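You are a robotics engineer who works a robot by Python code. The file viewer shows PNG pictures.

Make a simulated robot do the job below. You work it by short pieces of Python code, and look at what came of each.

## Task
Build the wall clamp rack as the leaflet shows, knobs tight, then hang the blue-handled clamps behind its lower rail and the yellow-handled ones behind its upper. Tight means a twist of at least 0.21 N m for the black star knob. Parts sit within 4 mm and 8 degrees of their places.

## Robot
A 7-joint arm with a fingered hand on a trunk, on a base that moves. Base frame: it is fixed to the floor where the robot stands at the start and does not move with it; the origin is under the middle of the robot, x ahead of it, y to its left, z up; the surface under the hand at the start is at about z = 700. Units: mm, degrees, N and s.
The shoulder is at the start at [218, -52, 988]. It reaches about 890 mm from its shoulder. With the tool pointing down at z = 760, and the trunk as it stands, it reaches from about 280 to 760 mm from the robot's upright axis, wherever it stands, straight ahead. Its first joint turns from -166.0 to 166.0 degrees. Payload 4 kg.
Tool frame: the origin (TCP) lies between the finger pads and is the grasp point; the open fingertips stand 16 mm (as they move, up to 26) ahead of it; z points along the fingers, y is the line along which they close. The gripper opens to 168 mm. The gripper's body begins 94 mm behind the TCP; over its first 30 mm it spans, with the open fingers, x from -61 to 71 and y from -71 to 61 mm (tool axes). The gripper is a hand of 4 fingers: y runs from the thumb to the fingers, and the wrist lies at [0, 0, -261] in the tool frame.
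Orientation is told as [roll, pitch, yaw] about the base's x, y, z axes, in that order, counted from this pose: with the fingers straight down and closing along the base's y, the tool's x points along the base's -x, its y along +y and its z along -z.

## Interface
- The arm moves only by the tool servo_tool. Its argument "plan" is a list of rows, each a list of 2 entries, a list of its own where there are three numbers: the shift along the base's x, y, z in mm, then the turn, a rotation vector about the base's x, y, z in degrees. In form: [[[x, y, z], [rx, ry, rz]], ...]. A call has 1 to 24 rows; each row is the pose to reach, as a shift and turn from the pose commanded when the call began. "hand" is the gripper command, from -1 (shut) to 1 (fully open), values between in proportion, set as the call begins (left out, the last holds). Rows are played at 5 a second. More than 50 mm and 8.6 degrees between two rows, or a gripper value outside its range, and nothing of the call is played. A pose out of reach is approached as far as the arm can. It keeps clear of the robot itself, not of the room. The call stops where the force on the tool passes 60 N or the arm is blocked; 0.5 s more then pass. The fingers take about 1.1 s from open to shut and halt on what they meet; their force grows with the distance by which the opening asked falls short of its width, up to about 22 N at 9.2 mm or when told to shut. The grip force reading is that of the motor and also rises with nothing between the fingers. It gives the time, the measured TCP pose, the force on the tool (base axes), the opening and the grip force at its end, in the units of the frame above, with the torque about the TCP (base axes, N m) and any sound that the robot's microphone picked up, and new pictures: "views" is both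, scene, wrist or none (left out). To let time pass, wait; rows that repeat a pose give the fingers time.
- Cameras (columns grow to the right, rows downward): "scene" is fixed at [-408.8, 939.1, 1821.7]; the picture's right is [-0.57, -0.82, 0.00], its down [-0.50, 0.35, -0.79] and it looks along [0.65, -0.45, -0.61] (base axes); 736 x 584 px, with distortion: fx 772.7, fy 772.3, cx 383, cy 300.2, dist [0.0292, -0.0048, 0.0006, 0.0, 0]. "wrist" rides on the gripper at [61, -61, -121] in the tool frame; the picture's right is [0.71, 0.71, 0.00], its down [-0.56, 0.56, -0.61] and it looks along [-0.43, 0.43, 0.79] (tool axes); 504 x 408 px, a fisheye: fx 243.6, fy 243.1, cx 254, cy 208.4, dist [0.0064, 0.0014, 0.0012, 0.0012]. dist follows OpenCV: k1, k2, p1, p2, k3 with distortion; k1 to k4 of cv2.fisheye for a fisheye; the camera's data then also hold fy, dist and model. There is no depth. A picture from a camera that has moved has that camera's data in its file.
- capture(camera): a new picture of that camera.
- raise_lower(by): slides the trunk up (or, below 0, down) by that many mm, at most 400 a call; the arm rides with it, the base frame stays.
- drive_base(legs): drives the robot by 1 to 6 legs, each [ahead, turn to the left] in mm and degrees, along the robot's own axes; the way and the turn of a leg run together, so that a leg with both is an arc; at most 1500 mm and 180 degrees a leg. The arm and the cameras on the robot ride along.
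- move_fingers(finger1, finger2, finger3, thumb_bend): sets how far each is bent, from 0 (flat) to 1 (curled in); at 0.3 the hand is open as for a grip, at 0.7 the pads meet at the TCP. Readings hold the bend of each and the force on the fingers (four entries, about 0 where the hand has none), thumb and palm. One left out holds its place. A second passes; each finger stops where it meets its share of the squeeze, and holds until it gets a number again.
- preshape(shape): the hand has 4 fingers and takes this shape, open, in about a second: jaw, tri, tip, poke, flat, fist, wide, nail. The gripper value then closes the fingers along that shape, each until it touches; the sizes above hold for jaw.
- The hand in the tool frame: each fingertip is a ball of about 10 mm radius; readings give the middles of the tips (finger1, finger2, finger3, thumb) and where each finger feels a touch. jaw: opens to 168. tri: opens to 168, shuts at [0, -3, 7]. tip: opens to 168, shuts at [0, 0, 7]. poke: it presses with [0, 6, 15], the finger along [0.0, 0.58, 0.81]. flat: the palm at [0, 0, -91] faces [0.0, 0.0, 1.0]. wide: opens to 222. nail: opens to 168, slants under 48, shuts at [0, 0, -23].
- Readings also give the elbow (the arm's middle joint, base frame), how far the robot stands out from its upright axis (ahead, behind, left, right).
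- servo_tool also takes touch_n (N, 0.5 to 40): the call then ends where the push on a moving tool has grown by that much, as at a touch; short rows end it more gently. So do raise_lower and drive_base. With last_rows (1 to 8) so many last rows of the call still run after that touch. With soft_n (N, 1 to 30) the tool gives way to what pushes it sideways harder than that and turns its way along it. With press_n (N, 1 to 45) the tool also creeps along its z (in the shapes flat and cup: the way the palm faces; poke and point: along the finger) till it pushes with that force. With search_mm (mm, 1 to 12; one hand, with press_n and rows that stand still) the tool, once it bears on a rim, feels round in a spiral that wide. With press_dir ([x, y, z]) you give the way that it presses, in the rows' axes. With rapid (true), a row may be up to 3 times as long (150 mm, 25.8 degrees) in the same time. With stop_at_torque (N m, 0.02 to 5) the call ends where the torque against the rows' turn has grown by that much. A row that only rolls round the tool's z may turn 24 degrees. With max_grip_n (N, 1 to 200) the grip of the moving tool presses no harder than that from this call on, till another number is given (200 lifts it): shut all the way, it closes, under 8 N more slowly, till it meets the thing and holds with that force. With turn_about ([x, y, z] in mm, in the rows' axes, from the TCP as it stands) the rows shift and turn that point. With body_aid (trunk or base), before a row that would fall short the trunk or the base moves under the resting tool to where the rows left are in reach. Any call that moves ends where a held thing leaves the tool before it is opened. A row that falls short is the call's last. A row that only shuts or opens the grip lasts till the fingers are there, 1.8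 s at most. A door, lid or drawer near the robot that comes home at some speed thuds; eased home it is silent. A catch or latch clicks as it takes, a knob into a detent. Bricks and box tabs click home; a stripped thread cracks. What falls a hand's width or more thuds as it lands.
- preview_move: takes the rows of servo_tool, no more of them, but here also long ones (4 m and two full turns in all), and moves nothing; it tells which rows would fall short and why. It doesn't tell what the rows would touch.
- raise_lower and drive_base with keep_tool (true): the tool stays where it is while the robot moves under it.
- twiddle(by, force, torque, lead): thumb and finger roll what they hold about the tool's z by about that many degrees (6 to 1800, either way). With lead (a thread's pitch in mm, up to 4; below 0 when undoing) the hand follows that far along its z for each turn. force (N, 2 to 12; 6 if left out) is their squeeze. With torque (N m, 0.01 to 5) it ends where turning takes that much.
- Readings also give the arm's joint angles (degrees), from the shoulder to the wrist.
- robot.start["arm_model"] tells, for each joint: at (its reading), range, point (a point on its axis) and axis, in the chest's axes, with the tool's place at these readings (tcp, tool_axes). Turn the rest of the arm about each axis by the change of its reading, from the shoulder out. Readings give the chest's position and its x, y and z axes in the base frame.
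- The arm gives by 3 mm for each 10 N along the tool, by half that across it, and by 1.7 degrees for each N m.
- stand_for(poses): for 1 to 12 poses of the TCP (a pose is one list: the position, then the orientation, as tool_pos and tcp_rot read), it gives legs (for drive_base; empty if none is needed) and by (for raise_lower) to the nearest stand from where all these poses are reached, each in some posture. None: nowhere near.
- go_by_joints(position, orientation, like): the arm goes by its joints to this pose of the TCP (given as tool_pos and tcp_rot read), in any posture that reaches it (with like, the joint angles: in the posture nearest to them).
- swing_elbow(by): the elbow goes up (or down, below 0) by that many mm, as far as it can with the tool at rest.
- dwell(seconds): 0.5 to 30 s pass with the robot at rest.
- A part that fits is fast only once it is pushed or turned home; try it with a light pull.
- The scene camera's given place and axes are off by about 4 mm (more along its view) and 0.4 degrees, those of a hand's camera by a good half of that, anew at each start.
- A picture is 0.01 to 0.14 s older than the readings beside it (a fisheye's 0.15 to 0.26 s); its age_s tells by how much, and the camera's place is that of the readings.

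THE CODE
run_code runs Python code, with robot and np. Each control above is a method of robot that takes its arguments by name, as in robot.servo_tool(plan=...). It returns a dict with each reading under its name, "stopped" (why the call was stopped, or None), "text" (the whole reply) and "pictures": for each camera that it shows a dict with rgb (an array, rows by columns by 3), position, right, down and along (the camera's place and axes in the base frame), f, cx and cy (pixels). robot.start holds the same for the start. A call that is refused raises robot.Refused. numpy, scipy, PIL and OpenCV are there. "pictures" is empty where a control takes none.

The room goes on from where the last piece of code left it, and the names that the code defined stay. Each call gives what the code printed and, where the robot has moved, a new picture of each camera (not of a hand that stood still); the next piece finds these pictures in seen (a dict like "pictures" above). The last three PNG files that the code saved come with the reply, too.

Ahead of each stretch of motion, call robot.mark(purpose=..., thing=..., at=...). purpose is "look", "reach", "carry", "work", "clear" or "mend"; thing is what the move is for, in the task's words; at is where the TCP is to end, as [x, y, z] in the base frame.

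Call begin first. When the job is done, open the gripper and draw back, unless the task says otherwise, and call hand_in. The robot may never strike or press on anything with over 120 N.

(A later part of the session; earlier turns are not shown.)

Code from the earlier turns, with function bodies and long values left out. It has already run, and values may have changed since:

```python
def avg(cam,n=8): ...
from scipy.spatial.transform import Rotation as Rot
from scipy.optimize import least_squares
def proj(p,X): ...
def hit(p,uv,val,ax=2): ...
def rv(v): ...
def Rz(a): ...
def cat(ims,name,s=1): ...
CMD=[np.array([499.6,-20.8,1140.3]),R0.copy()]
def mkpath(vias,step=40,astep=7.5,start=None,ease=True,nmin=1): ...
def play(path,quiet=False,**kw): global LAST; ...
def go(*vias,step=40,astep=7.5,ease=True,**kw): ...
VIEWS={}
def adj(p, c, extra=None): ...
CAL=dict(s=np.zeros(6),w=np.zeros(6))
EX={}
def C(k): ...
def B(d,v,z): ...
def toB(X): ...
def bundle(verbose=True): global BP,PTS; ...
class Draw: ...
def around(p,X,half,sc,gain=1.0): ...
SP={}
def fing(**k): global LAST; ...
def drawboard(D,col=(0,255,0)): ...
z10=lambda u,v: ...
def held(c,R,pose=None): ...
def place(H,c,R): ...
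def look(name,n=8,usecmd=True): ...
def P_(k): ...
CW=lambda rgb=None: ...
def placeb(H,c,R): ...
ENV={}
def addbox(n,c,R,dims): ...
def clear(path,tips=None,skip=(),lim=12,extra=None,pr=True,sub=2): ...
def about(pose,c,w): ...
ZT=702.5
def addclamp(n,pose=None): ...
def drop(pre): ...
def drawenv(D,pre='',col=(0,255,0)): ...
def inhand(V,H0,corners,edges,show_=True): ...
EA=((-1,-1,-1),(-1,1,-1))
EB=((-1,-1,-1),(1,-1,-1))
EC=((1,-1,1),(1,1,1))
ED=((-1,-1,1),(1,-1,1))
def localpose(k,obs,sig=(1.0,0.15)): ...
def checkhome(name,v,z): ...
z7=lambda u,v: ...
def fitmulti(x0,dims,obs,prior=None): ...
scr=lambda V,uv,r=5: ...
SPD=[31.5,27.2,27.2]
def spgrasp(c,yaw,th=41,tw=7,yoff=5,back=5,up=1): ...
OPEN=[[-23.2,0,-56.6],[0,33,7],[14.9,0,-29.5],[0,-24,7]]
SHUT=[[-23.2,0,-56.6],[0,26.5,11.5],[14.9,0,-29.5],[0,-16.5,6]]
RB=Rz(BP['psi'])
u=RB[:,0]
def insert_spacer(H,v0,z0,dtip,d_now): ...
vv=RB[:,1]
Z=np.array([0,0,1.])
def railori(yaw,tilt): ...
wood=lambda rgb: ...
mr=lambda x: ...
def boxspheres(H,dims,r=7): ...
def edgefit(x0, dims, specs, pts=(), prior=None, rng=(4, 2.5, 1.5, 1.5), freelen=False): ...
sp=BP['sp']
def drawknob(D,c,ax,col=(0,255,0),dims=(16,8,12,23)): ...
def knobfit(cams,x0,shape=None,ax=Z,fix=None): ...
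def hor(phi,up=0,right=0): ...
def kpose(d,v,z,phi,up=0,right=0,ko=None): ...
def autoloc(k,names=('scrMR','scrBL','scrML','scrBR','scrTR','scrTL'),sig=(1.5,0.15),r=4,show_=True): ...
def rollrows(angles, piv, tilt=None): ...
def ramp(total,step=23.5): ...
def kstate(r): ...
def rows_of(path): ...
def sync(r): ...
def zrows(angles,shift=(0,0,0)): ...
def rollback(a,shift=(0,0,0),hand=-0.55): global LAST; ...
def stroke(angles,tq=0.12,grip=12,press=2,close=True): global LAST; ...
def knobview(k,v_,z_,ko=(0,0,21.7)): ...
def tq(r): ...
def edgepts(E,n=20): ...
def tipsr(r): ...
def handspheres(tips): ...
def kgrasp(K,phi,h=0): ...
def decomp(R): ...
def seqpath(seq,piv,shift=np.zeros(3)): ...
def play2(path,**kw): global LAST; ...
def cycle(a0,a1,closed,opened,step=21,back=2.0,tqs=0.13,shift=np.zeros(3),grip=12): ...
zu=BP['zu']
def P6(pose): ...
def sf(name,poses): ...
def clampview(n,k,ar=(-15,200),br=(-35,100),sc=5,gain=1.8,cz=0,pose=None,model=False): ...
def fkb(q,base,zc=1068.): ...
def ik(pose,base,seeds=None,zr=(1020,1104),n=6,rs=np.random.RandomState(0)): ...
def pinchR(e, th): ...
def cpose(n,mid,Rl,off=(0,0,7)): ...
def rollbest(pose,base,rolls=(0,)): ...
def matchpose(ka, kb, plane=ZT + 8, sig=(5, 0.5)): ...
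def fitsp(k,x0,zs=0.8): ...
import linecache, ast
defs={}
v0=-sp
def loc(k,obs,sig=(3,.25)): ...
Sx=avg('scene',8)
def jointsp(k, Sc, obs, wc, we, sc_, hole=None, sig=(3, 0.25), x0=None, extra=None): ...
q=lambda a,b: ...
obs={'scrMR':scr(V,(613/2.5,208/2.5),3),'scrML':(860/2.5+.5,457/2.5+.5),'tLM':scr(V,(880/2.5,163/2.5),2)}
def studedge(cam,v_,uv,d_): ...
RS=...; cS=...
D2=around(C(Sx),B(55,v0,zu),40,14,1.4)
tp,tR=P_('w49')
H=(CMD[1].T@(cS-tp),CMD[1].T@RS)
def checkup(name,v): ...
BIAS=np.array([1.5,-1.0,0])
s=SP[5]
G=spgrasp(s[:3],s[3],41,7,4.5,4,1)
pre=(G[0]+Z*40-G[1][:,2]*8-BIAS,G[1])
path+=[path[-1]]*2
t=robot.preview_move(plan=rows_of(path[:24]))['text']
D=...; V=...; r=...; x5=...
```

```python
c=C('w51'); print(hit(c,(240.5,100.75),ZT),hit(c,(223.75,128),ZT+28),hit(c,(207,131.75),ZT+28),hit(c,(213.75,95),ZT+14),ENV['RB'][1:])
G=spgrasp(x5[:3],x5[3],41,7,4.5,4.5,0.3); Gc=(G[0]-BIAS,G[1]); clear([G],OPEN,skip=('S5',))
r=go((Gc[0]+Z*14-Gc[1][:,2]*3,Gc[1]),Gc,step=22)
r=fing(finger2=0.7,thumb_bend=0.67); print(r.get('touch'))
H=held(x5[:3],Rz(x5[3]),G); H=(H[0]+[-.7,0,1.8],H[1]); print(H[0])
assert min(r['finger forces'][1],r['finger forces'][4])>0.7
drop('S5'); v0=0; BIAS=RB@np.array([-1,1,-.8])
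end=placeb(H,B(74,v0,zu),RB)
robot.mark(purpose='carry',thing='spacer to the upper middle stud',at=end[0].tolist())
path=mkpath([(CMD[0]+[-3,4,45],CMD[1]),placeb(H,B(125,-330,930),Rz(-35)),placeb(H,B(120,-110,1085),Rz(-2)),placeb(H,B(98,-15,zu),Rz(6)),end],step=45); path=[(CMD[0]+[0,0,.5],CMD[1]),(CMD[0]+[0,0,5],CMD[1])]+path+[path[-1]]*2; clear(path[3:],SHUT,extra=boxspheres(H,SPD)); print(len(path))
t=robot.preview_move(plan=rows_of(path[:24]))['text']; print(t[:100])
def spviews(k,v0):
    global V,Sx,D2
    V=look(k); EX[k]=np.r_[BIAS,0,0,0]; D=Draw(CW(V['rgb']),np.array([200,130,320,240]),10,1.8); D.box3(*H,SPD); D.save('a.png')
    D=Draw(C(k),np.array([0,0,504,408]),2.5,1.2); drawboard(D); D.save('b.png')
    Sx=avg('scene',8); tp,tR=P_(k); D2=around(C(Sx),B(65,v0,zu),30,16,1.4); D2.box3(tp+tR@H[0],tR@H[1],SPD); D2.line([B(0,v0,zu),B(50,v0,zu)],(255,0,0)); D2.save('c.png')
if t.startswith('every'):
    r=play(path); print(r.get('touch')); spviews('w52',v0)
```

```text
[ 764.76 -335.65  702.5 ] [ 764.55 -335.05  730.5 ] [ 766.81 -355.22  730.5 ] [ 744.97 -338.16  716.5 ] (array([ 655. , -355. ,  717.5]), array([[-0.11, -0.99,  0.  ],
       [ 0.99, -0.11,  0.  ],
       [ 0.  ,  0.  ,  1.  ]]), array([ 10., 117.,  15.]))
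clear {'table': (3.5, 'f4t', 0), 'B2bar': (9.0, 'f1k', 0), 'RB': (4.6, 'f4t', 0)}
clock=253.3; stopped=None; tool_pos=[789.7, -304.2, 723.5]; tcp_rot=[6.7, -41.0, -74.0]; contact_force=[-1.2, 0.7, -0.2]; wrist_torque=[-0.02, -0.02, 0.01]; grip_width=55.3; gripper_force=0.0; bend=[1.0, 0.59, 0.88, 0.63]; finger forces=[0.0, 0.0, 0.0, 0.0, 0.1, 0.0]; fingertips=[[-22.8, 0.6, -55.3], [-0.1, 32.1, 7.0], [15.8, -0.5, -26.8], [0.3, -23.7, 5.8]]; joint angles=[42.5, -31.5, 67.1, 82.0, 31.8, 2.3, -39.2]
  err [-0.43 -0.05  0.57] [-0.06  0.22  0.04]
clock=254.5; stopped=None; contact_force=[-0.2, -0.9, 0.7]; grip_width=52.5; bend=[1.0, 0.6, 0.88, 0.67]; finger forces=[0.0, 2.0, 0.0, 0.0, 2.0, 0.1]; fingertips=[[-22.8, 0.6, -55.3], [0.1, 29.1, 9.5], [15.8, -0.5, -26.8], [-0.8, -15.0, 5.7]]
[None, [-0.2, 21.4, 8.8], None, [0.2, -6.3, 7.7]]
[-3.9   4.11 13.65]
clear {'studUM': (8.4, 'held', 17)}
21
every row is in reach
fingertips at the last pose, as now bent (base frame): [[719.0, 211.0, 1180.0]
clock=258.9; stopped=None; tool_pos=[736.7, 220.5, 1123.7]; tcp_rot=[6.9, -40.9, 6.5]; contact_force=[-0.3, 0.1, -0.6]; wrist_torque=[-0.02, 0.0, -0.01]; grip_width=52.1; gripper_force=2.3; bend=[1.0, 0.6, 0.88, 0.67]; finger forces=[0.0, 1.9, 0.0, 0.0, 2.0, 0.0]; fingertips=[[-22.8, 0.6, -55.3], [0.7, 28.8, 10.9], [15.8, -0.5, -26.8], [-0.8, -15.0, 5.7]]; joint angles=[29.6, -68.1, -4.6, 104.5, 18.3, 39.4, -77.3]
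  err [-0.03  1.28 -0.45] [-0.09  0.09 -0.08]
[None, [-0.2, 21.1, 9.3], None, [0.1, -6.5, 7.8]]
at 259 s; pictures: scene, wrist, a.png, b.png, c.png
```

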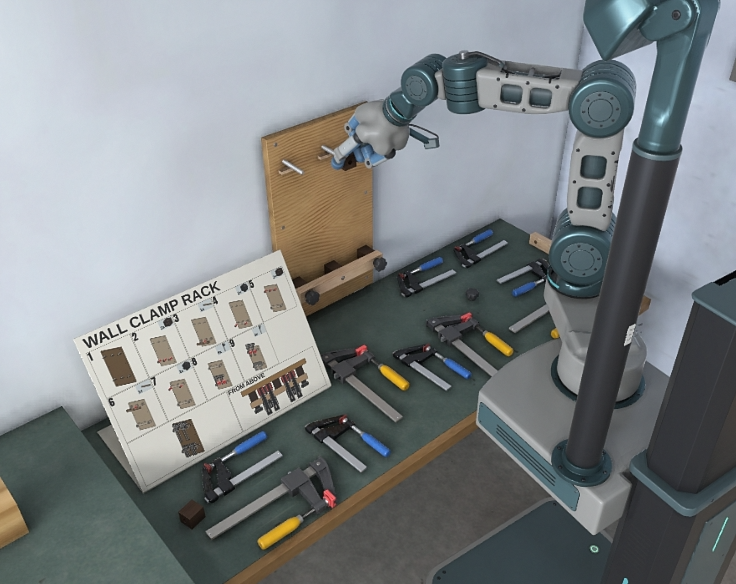

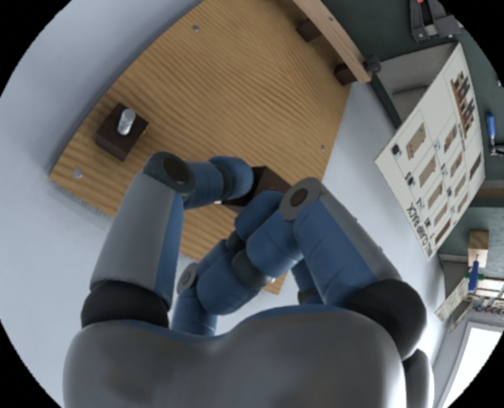

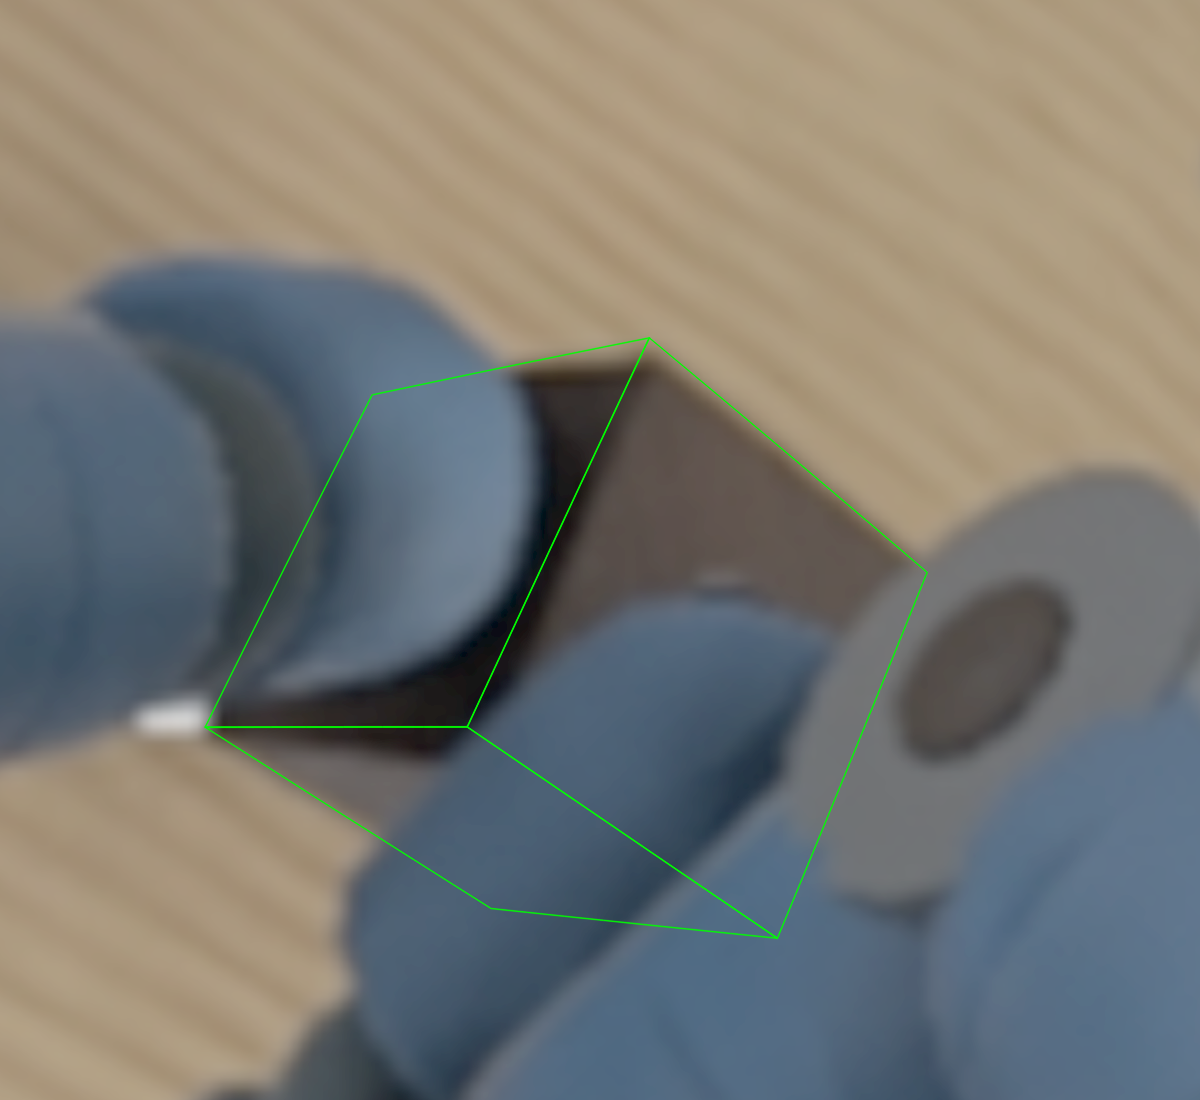

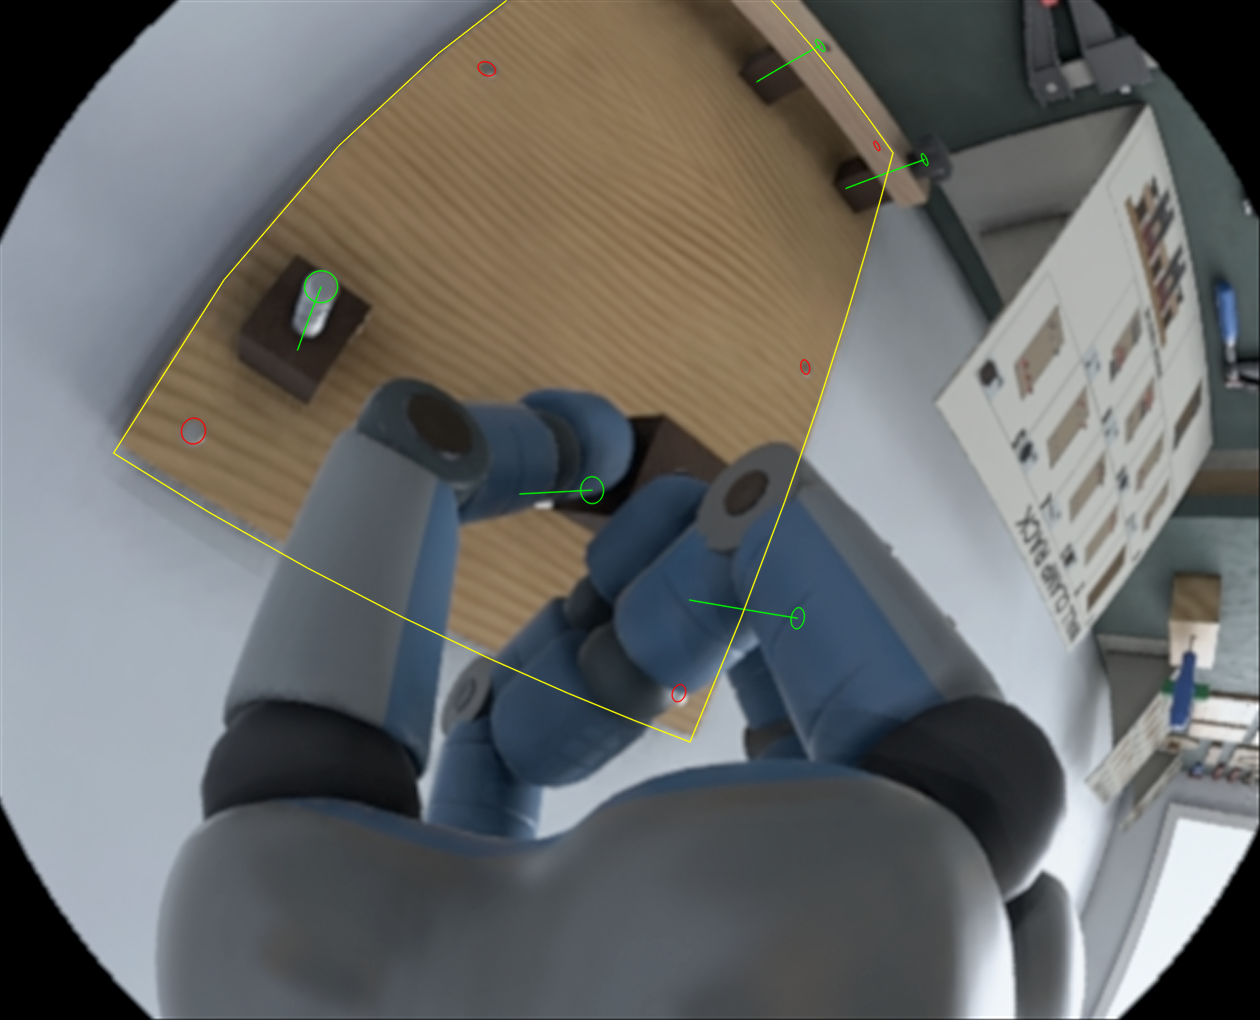

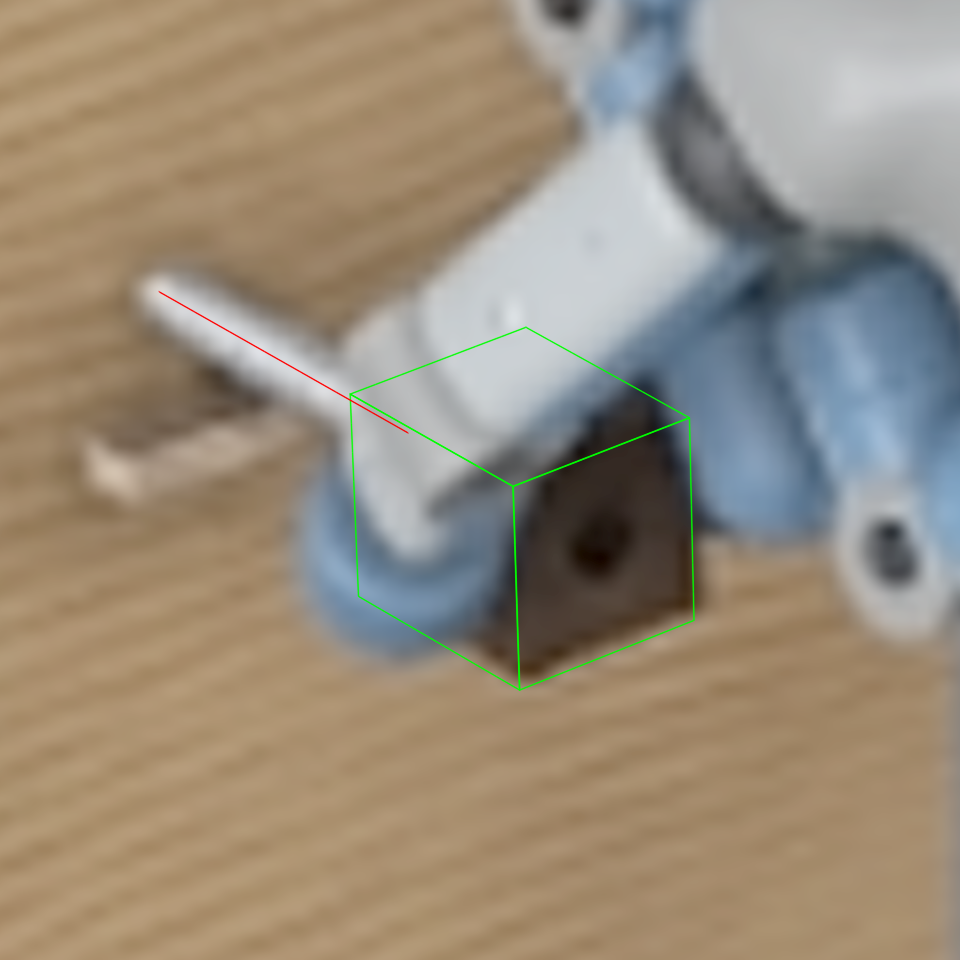

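```python
EG=((-1,-1,-1),(-1,-1,1)); tp,tR=P_('w52')
obs={'scrMR':scr(V,(487/2.5,70/2.5),3),'scrML':scr(V,(805/2.5,367/2.5),3),'scrTR':scr(V,(193/2.5,433/2.5),5),'tUR':(321/2.5,289/2.5)}; print(obs)
cS,RS=jointsp('w52',Sx,obs,{(-1,-1,-1):z10(655,363)},[(k,z10(*v_)) for k,v_ in[(EA,(900,565)),(EB,(520,373)),(EC,(385,828)),(EC,(250,755)),(ED,(430,763)),(ED,(290,743)),(EG,(590,505)),(EG,(535,635))]],
  {(-1,1,-1):q(522,689),(-1,-1,-1):q(704,613),(-1,0,0):q(600,543)},x0=(tp+tR@H[0],rv(vv*5)@tR@H[1]),extra=lambda cam:studedge(cam,v0,z10(170,738),28))
def showsp(k,v0,d_=28):
    D3=around(C(Sx),B(65,v0,zu),30,12,1.4); D3.box3(cS,RS,SPD); D=Draw(C(k),(200,130,320,240),8,1.8); D.box3(cS,RS,SPD); D.ring(B(d_,v0,zu),u,4,(255,0,0)); D.ring(cS-RS[:,0]*15.8,RS[:,0],4.5); cat([D.im,D3.im],'f.png')
showsp('w52',v0); D=Draw(C('w52'),(60,90,160,190),8,1.3); D.ring(B(62,-sp,zu),u,4,(255,0,0)); D.ring(B(32,-sp,zu),u,4,(255,0,0)); D.box3(B(16,-sp,zu-.5),RB,SPD); D.ball(PTS['scrTR'],3); D.save('g.png')
```

```text
{'scrMR': array([195.37,  27.51]), 'scrML': array([322.48, 147.46]), 'scrTR': array([ 76.71, 172.99]), 'tUR': (128.4, 115.6)}
res [-0.4 -0.2  0.2  0.5  0.3  0.7  0.1 -0.3  0.1  0.1 -0.6 -0.5 -0.1  0.4 -0.9 -0.5 -0.8  0.2  0.5  0.8  0.  -0.9  0.3  0.5 -0.5  0.3 -0.9  0.  -0.2 -0.3 -0.2
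  0.1  0.8 -1. ]
real-cmd [ 0.72  1.28 -2.54] spacer [  72.84    0.11 1114.86] sd [0.53 0.46 0.3 ] [-2.78  4.07 -2.71] in hand [-3.87  4.06 12.84]
at 259 s; pictures: f.png, g.png
```

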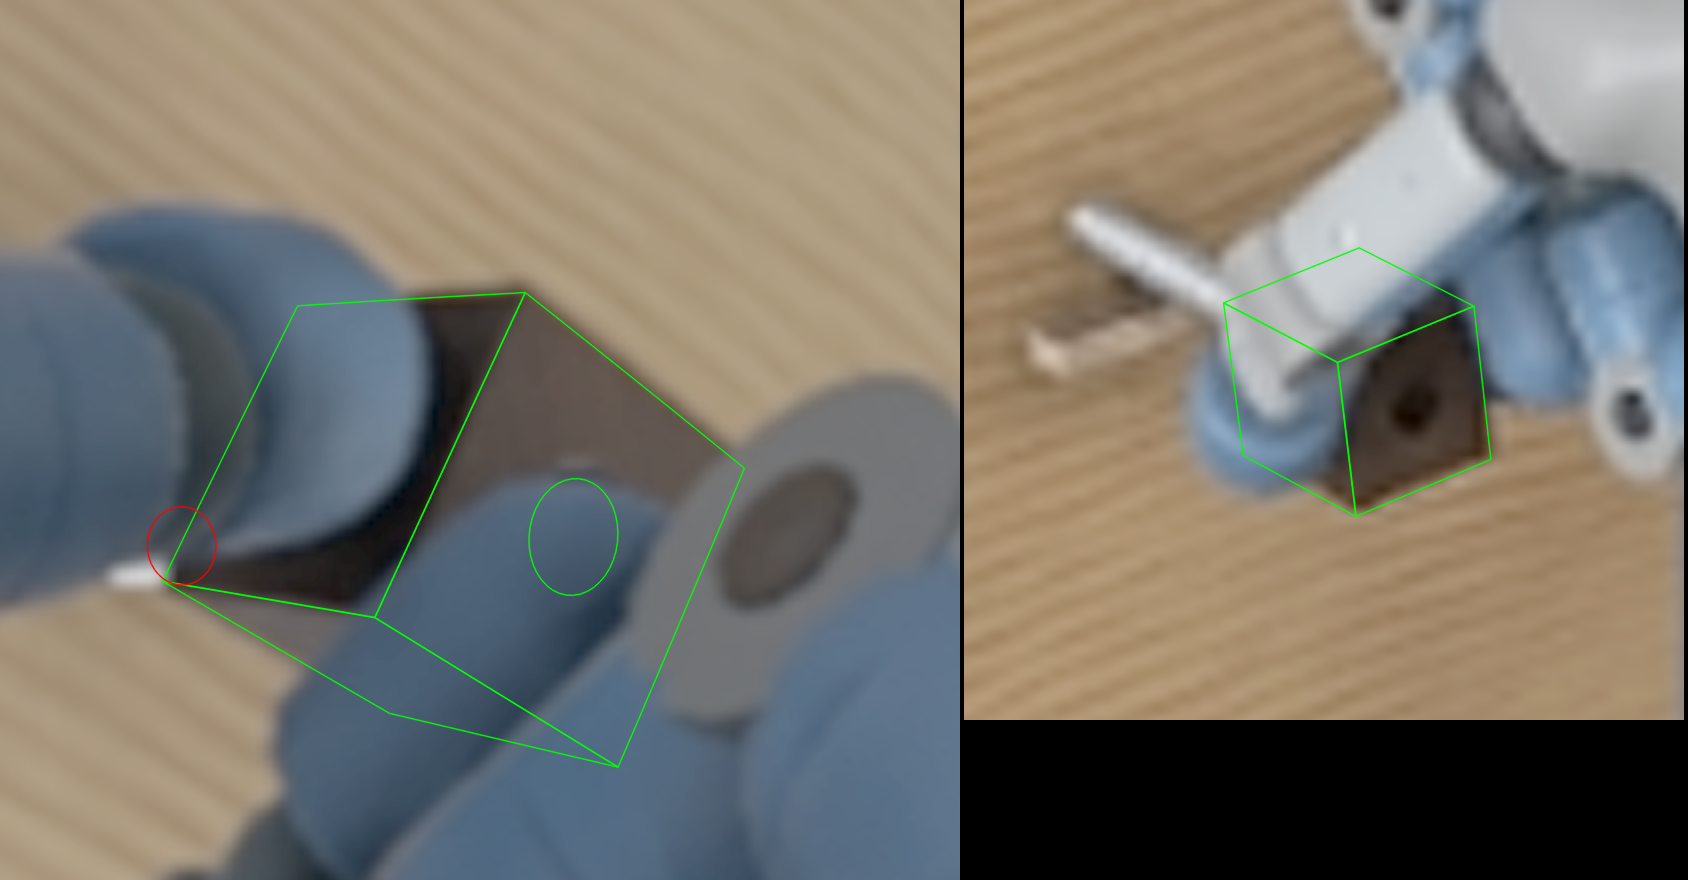

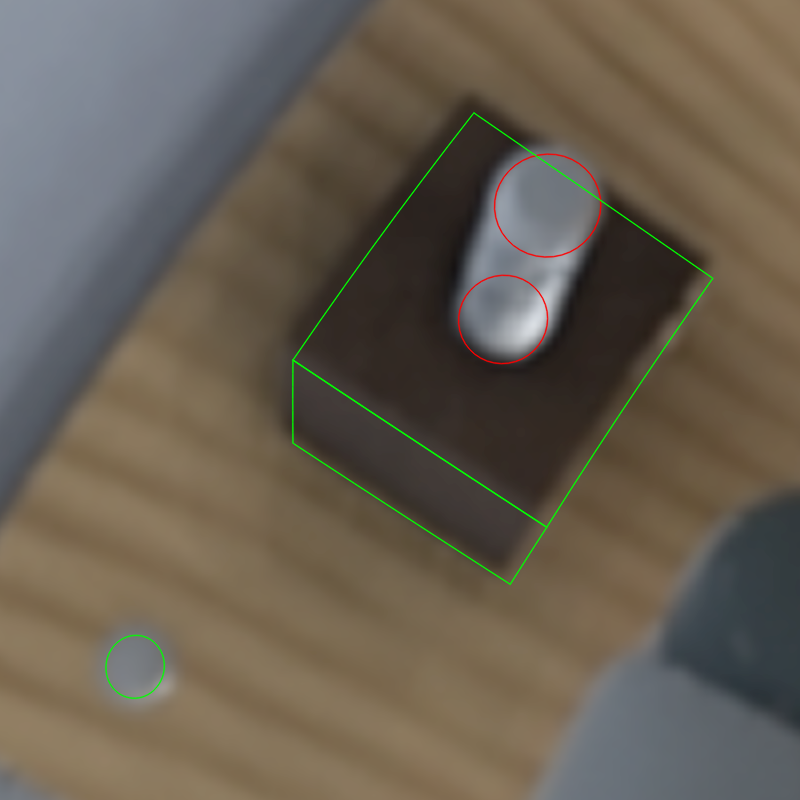

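```python
tp,tR=P_('w52'); BIAS=tp-CMD[0]; H=(CMD[1].T@(cS-tp),CMD[1].T@RS)
path=insert_spacer(H,v0,zu-0.3,BP['lm'],71); clear(path[:-2],skip=('stud',)); print(len(path))
robot.mark(purpose='carry',thing='spacer onto the upper middle stud',at=path[-3][0].tolist())
r=play(path,touch_n=3); print(r.get('touch')); checkup('w53',v0)
```

```text
clear {}
18
clock=262.8; stopped=None; tool_pos=[795.2, 224.9, 1123.2]; tcp_rot=[10.8, -52.3, 6.8]; contact_force=[-2.6, 0.1, -0.5]; wrist_torque=[0.04, -0.02, 0.0]; grip_width=51.9; gripper_force=2.4; bend=[1.0, 0.6, 0.88, 0.67]; finger forces=[0.0, 2.3, 0.0, 0.0, 2.1, 0.0]; fingertips=[[-22.8, 0.6, -55.3], [0.7, 28.8, 10.9], [15.8, -0.5, -26.8], [-0.9, -13.4, 6.0]]; joint angles=[33.2, -64.9, 0.7, 106.6, 9.5, 19.9, -78.1]
  err [-0.03 -0.06 -0.17] [ 0.04 -0.22  0.17]
[None, [0.4, 22.4, 8.4], None, [0.7, -7.0, 7.1]]
spacer by hand [13.99 -0.32  1.19]
at 263 s; pictures: scene, wrist, a.png
```

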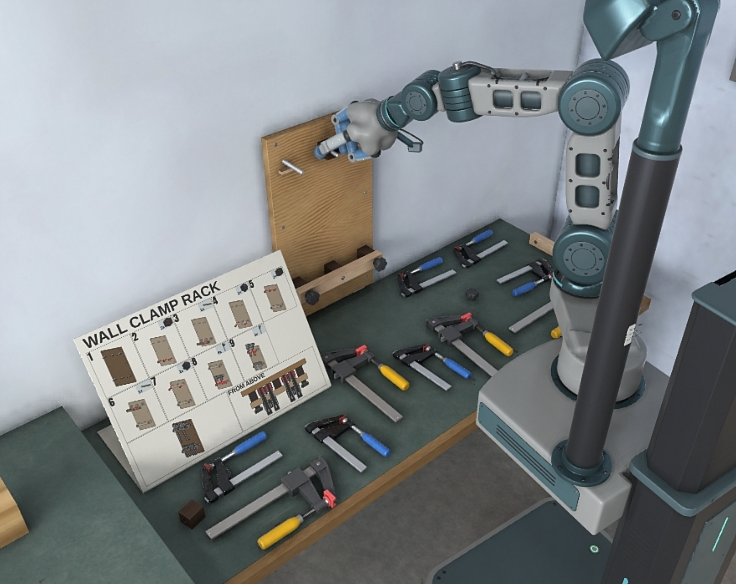

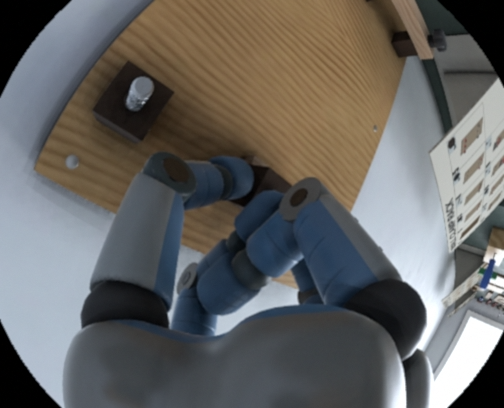

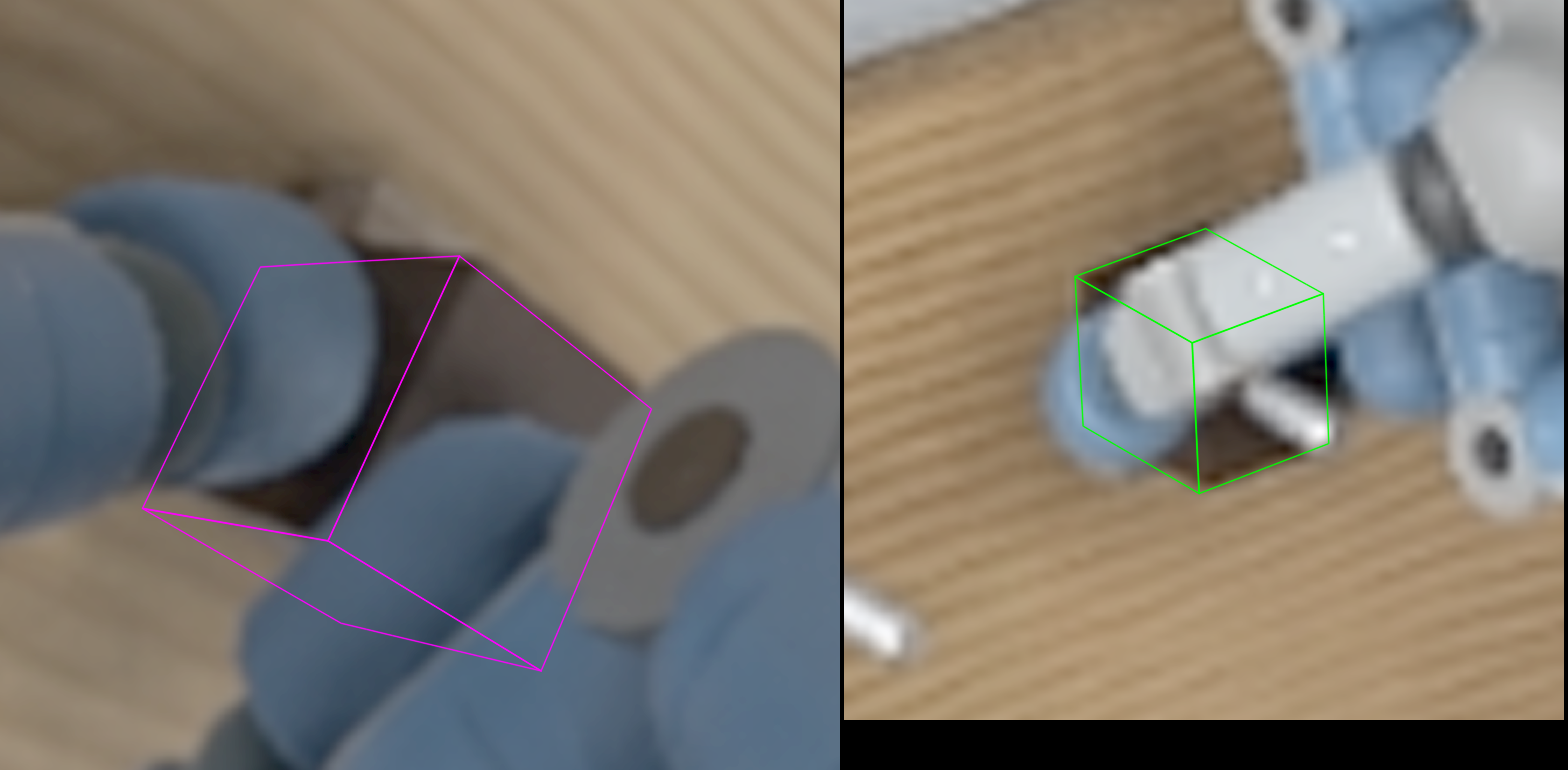

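```python
addbox('SU2',B(16,0,zu),RB,SPD); BIAS=np.array([0.5,0.5,-0.5]); s=SP[6]
for th,tw,back,up in((41,7,3,1),(38,7,3,1.5),(35,7,2,1.5)): print(clear([spgrasp(s[:3],s[3],th,tw,4.5,back,up)],OPEN,skip=('S6',),pr=False))
G=spgrasp(s[:3],s[3],39,7,4.5,3,1)
pre=(G[0]+Z*40-G[1][:,2]*8-BIAS,G[1])
path=mkpath([(CMD[0]-u*14+[0,0,12],CMD[1]),(CMD[0]-u*62+vv*5+[0,0,22],CMD[1]),(B(190,200,1060),Rz(-55)@G[1]),(B(285,460,860),Rz(-14)@G[1]),pre],step=46,astep=8); path+=[path[-1]]*2; clear(path,OPEN); print(len(path))
t=robot.preview_move(plan=rows_of(path[:24]))['text']; print(t[:400]); t=robot.preview_move(plan=rows_of(path[:-2][-22:][::2]+[G]))['text']; print(t[:400])
D=around(C(Sx),s[:3],45,10,1.4); D.box3(s[:3],Rz(s[3]),SPD); drawenv(D,'B6',(255,255,0)); D.save('a.png')
```

```text
{'table': (4.2, 'f4t', 0), 'leaf': (0.3, 'cam', 0), 'B6bar': (7.6, 'f1k', 0), 'B6fj': (4.4, 'f1k', 0), 'B6fj2': (5.2, 'f1k', 0), 'B6col': (4.2, 'f1k', 0), 'B6arm': (7.8, 'f1k', 0)}
{'table': (4.6, 'f4t', 0), 'leaf': (4.5, 'cam', 0), 'B6bar': (11.4, 'f1k', 0), 'B6fj': (7.6, 'f1k', 0), 'B6fj2': (8.4, 'f1k', 0), 'B6col': (8.0, 'f1k', 0), 'B6arm': (11.4, 'f1k', 0)}
{'table': (4.5, 'f4t', 0), 'leaf': (8.8, 'cam', 0), 'B6fj': (10.3, 'f1k', 0), 'B6fj2': (11.0, 'f1k', 0), 'B6col': (11.7, 'f1k', 0)}
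clear {'SU2': (6.2, 'f4t', 0)}
21
every row is in reach
fingertips at the last pose, as now bent (base frame): [[479.0, 712.0, 827.0], [437.0, 720.0, 765.0], [480.0, 699.0, 781.0], [478.0, 735.0, 765.0]]
every row is in reach
fingertips at the last pose, as now bent (base frame): [[477.0, 717.0, 781.0], [435.0, 725.0, 718.0], [478.0, 704.0, 734.0], [476.0, 740.0, 718.0]]
at 263 s; pictures: scene, wrist, a.png
```

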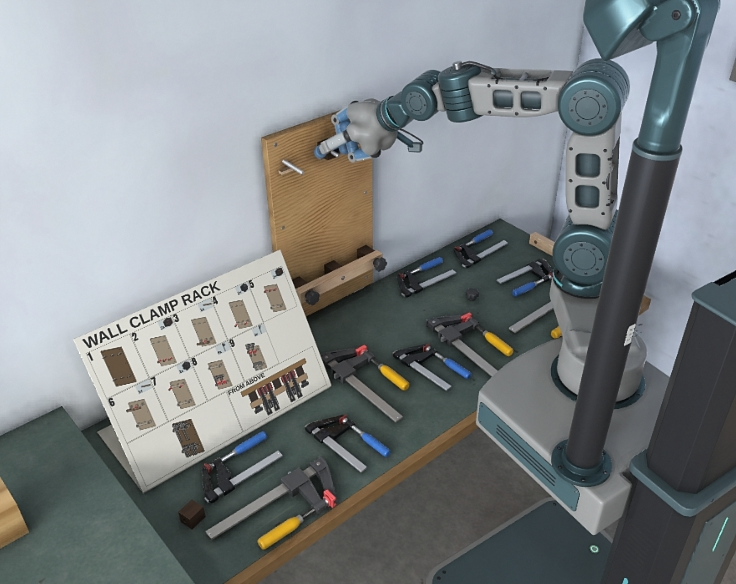

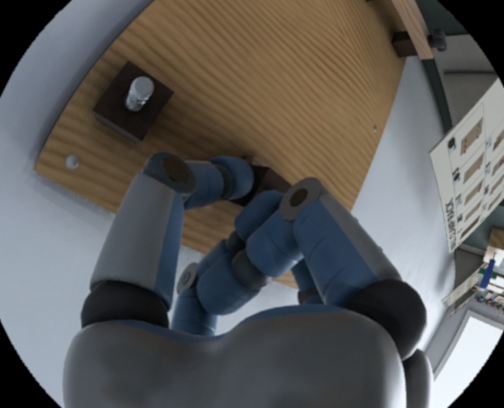

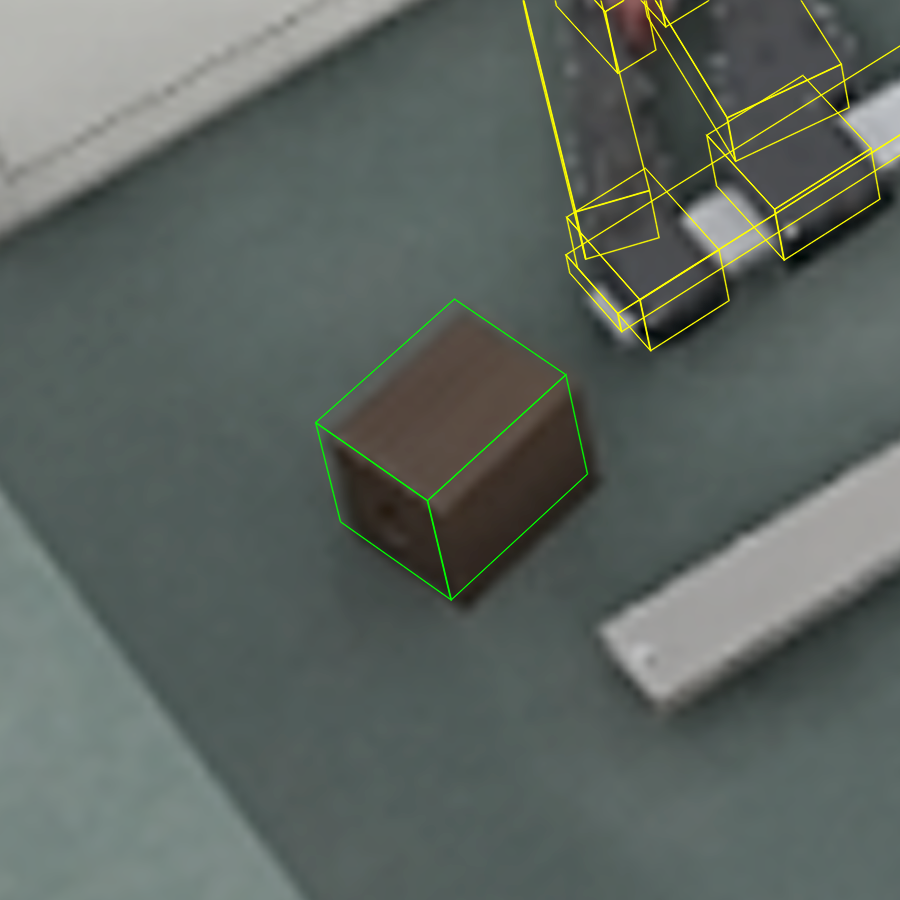

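```python
s=SP[6]+[-3,0,0,0]; G=spgrasp(s[:3],s[3],36,7,4.5,3.5,0.5); Hn=held(s[:3],Rz(s[3]),G); Hn=(Hn[0]+[-.7,0,1.8],Hn[1])
print(clear([about(place(Hn,B(14,sp,zu+1),RB),B(14,sp,zu),-7*vv)],SHUT,lim=15,pr=False))
robot.mark(purpose='clear',thing='spacer on the upper middle stud',at=(CMD[0]-50*u+[0,0,25]).tolist())
fing(finger2=0.585,thumb_bend=0.633)
pre=(G[0]+Z*40-G[1][:,2]*8-BIAS,G[1])
path=mkpath([(CMD[0]-u*14+[0,0,12],CMD[1]),(CMD[0]-u*62+vv*5+[0,0,22],CMD[1]),(B(190,200,1060),Rz(-55)@G[1]),(B(290,460,860),Rz(-14)@G[1]),pre],step=46,astep=8); path+=[path[-1]]*2; clear(path,OPEN); print(len(path))
robot.mark(purpose='reach',thing='spacer for the upper left stud',at=G[0].tolist())
r=play(path); V=look('w54'); EX['w54']=np.r_[BIAS,0,0,0]; x6=fitsp('w54',s)
D=Draw(C('w54'),(0,0,504,408),2.5,1.3); D.box3(x6[:3],Rz(x6[3]),SPD); drawenv(D,'B6',(255,255,0)); drawenv(D,'leaf',(255,0,255)); D.save('b.png')
```

```text
{'board': (9.3, 'f2t', 0), 'studUL': (7.2, 'f3t', 0)}
clock=264.1; stopped=None; contact_force=[0.2, -0.3, 0.5]; grip_width=55.1; bend=[1.0, 0.56, 0.88, 0.63]; finger forces=[0.0, 0.0, 0.0, 0.0, 0.0, 0.0]; fingertips=[[-22.8, 0.6, -55.3], [0.4, 38.1, 9.2], [15.8, -0.5, -26.8], [-0.4, -23.9, 7.1]]
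clear {'SU2': (6.2, 'f4t', 0)}
21
clock=269.1; stopped=None; tool_pos=[466.2, 725.8, 772.1]; tcp_rot=[6.9, -36.3, 109.6]; contact_force=[0.1, 0.8, 0.2]; wrist_torque=[-0.02, 0.0, 0.02]; grip_width=55.2; gripper_force=0.0; bend=[1.0, 0.58, 0.88, 0.63]; finger forces=[0.0, 0.0, 0.0, 0.0, 0.0, 0.0]; fingertips=[[-22.8, 0.6, -55.3], [0.2, 35.4, 6.8], [15.8, -0.5, -26.8], [-0.4, -23.9, 7.1]]; joint angles=[-18.5, -41.8, 72.1, 54.8, -36.4, 27.8, -117.1]
  err [2.41 0.01 1.63] [ 0.31  0.03 -0.27]
fit [498.88 751.45 716.2  114.78] [0] 3.2505329272680683e-07
at 269 s; pictures: scene, wrist, a.png, b.png
```

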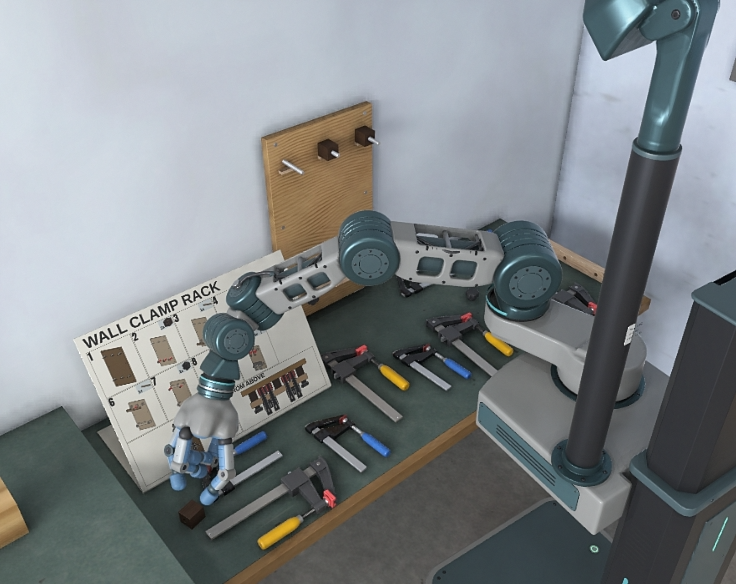

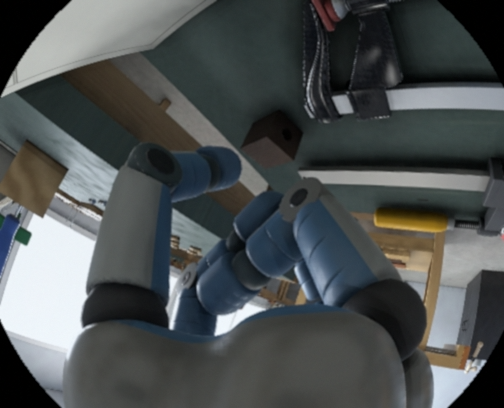

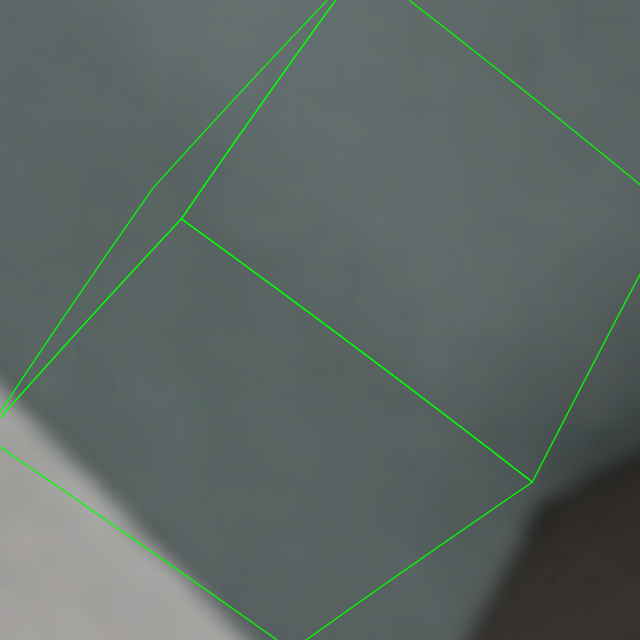

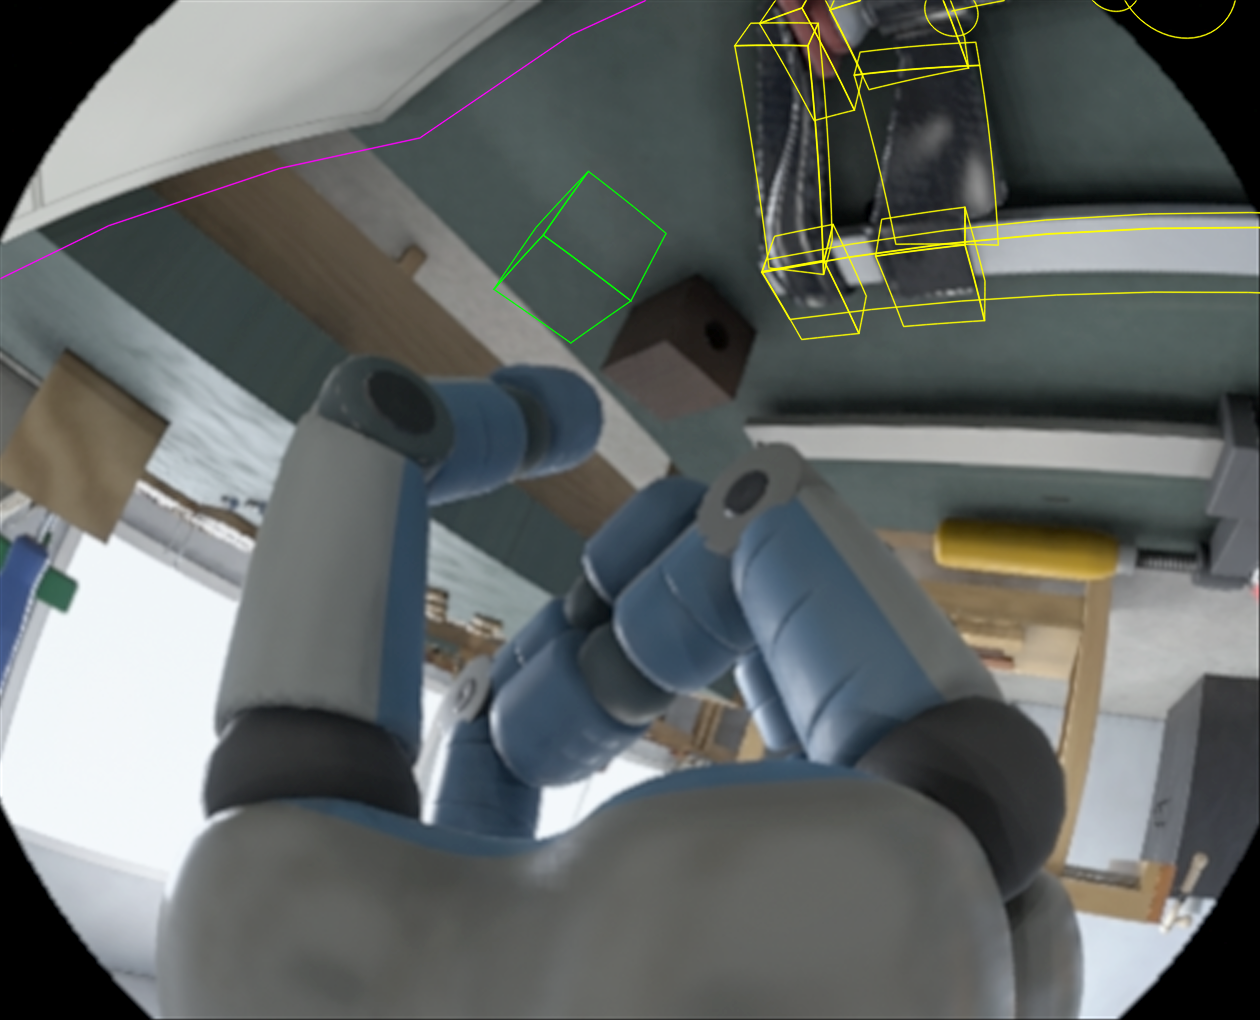

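```python
D=Draw(C('w54'),(230,100,310,180),12,2.0); D.box3(s[:3],Rz(s[3]),SPD); D.save('a.png')
Sx=avg('scene',8); D2=around(C(Sx),s[:3],22,20,1.6); D2.save('b.png')
```

```text
at 269 s; pictures: a.png, b.png
```

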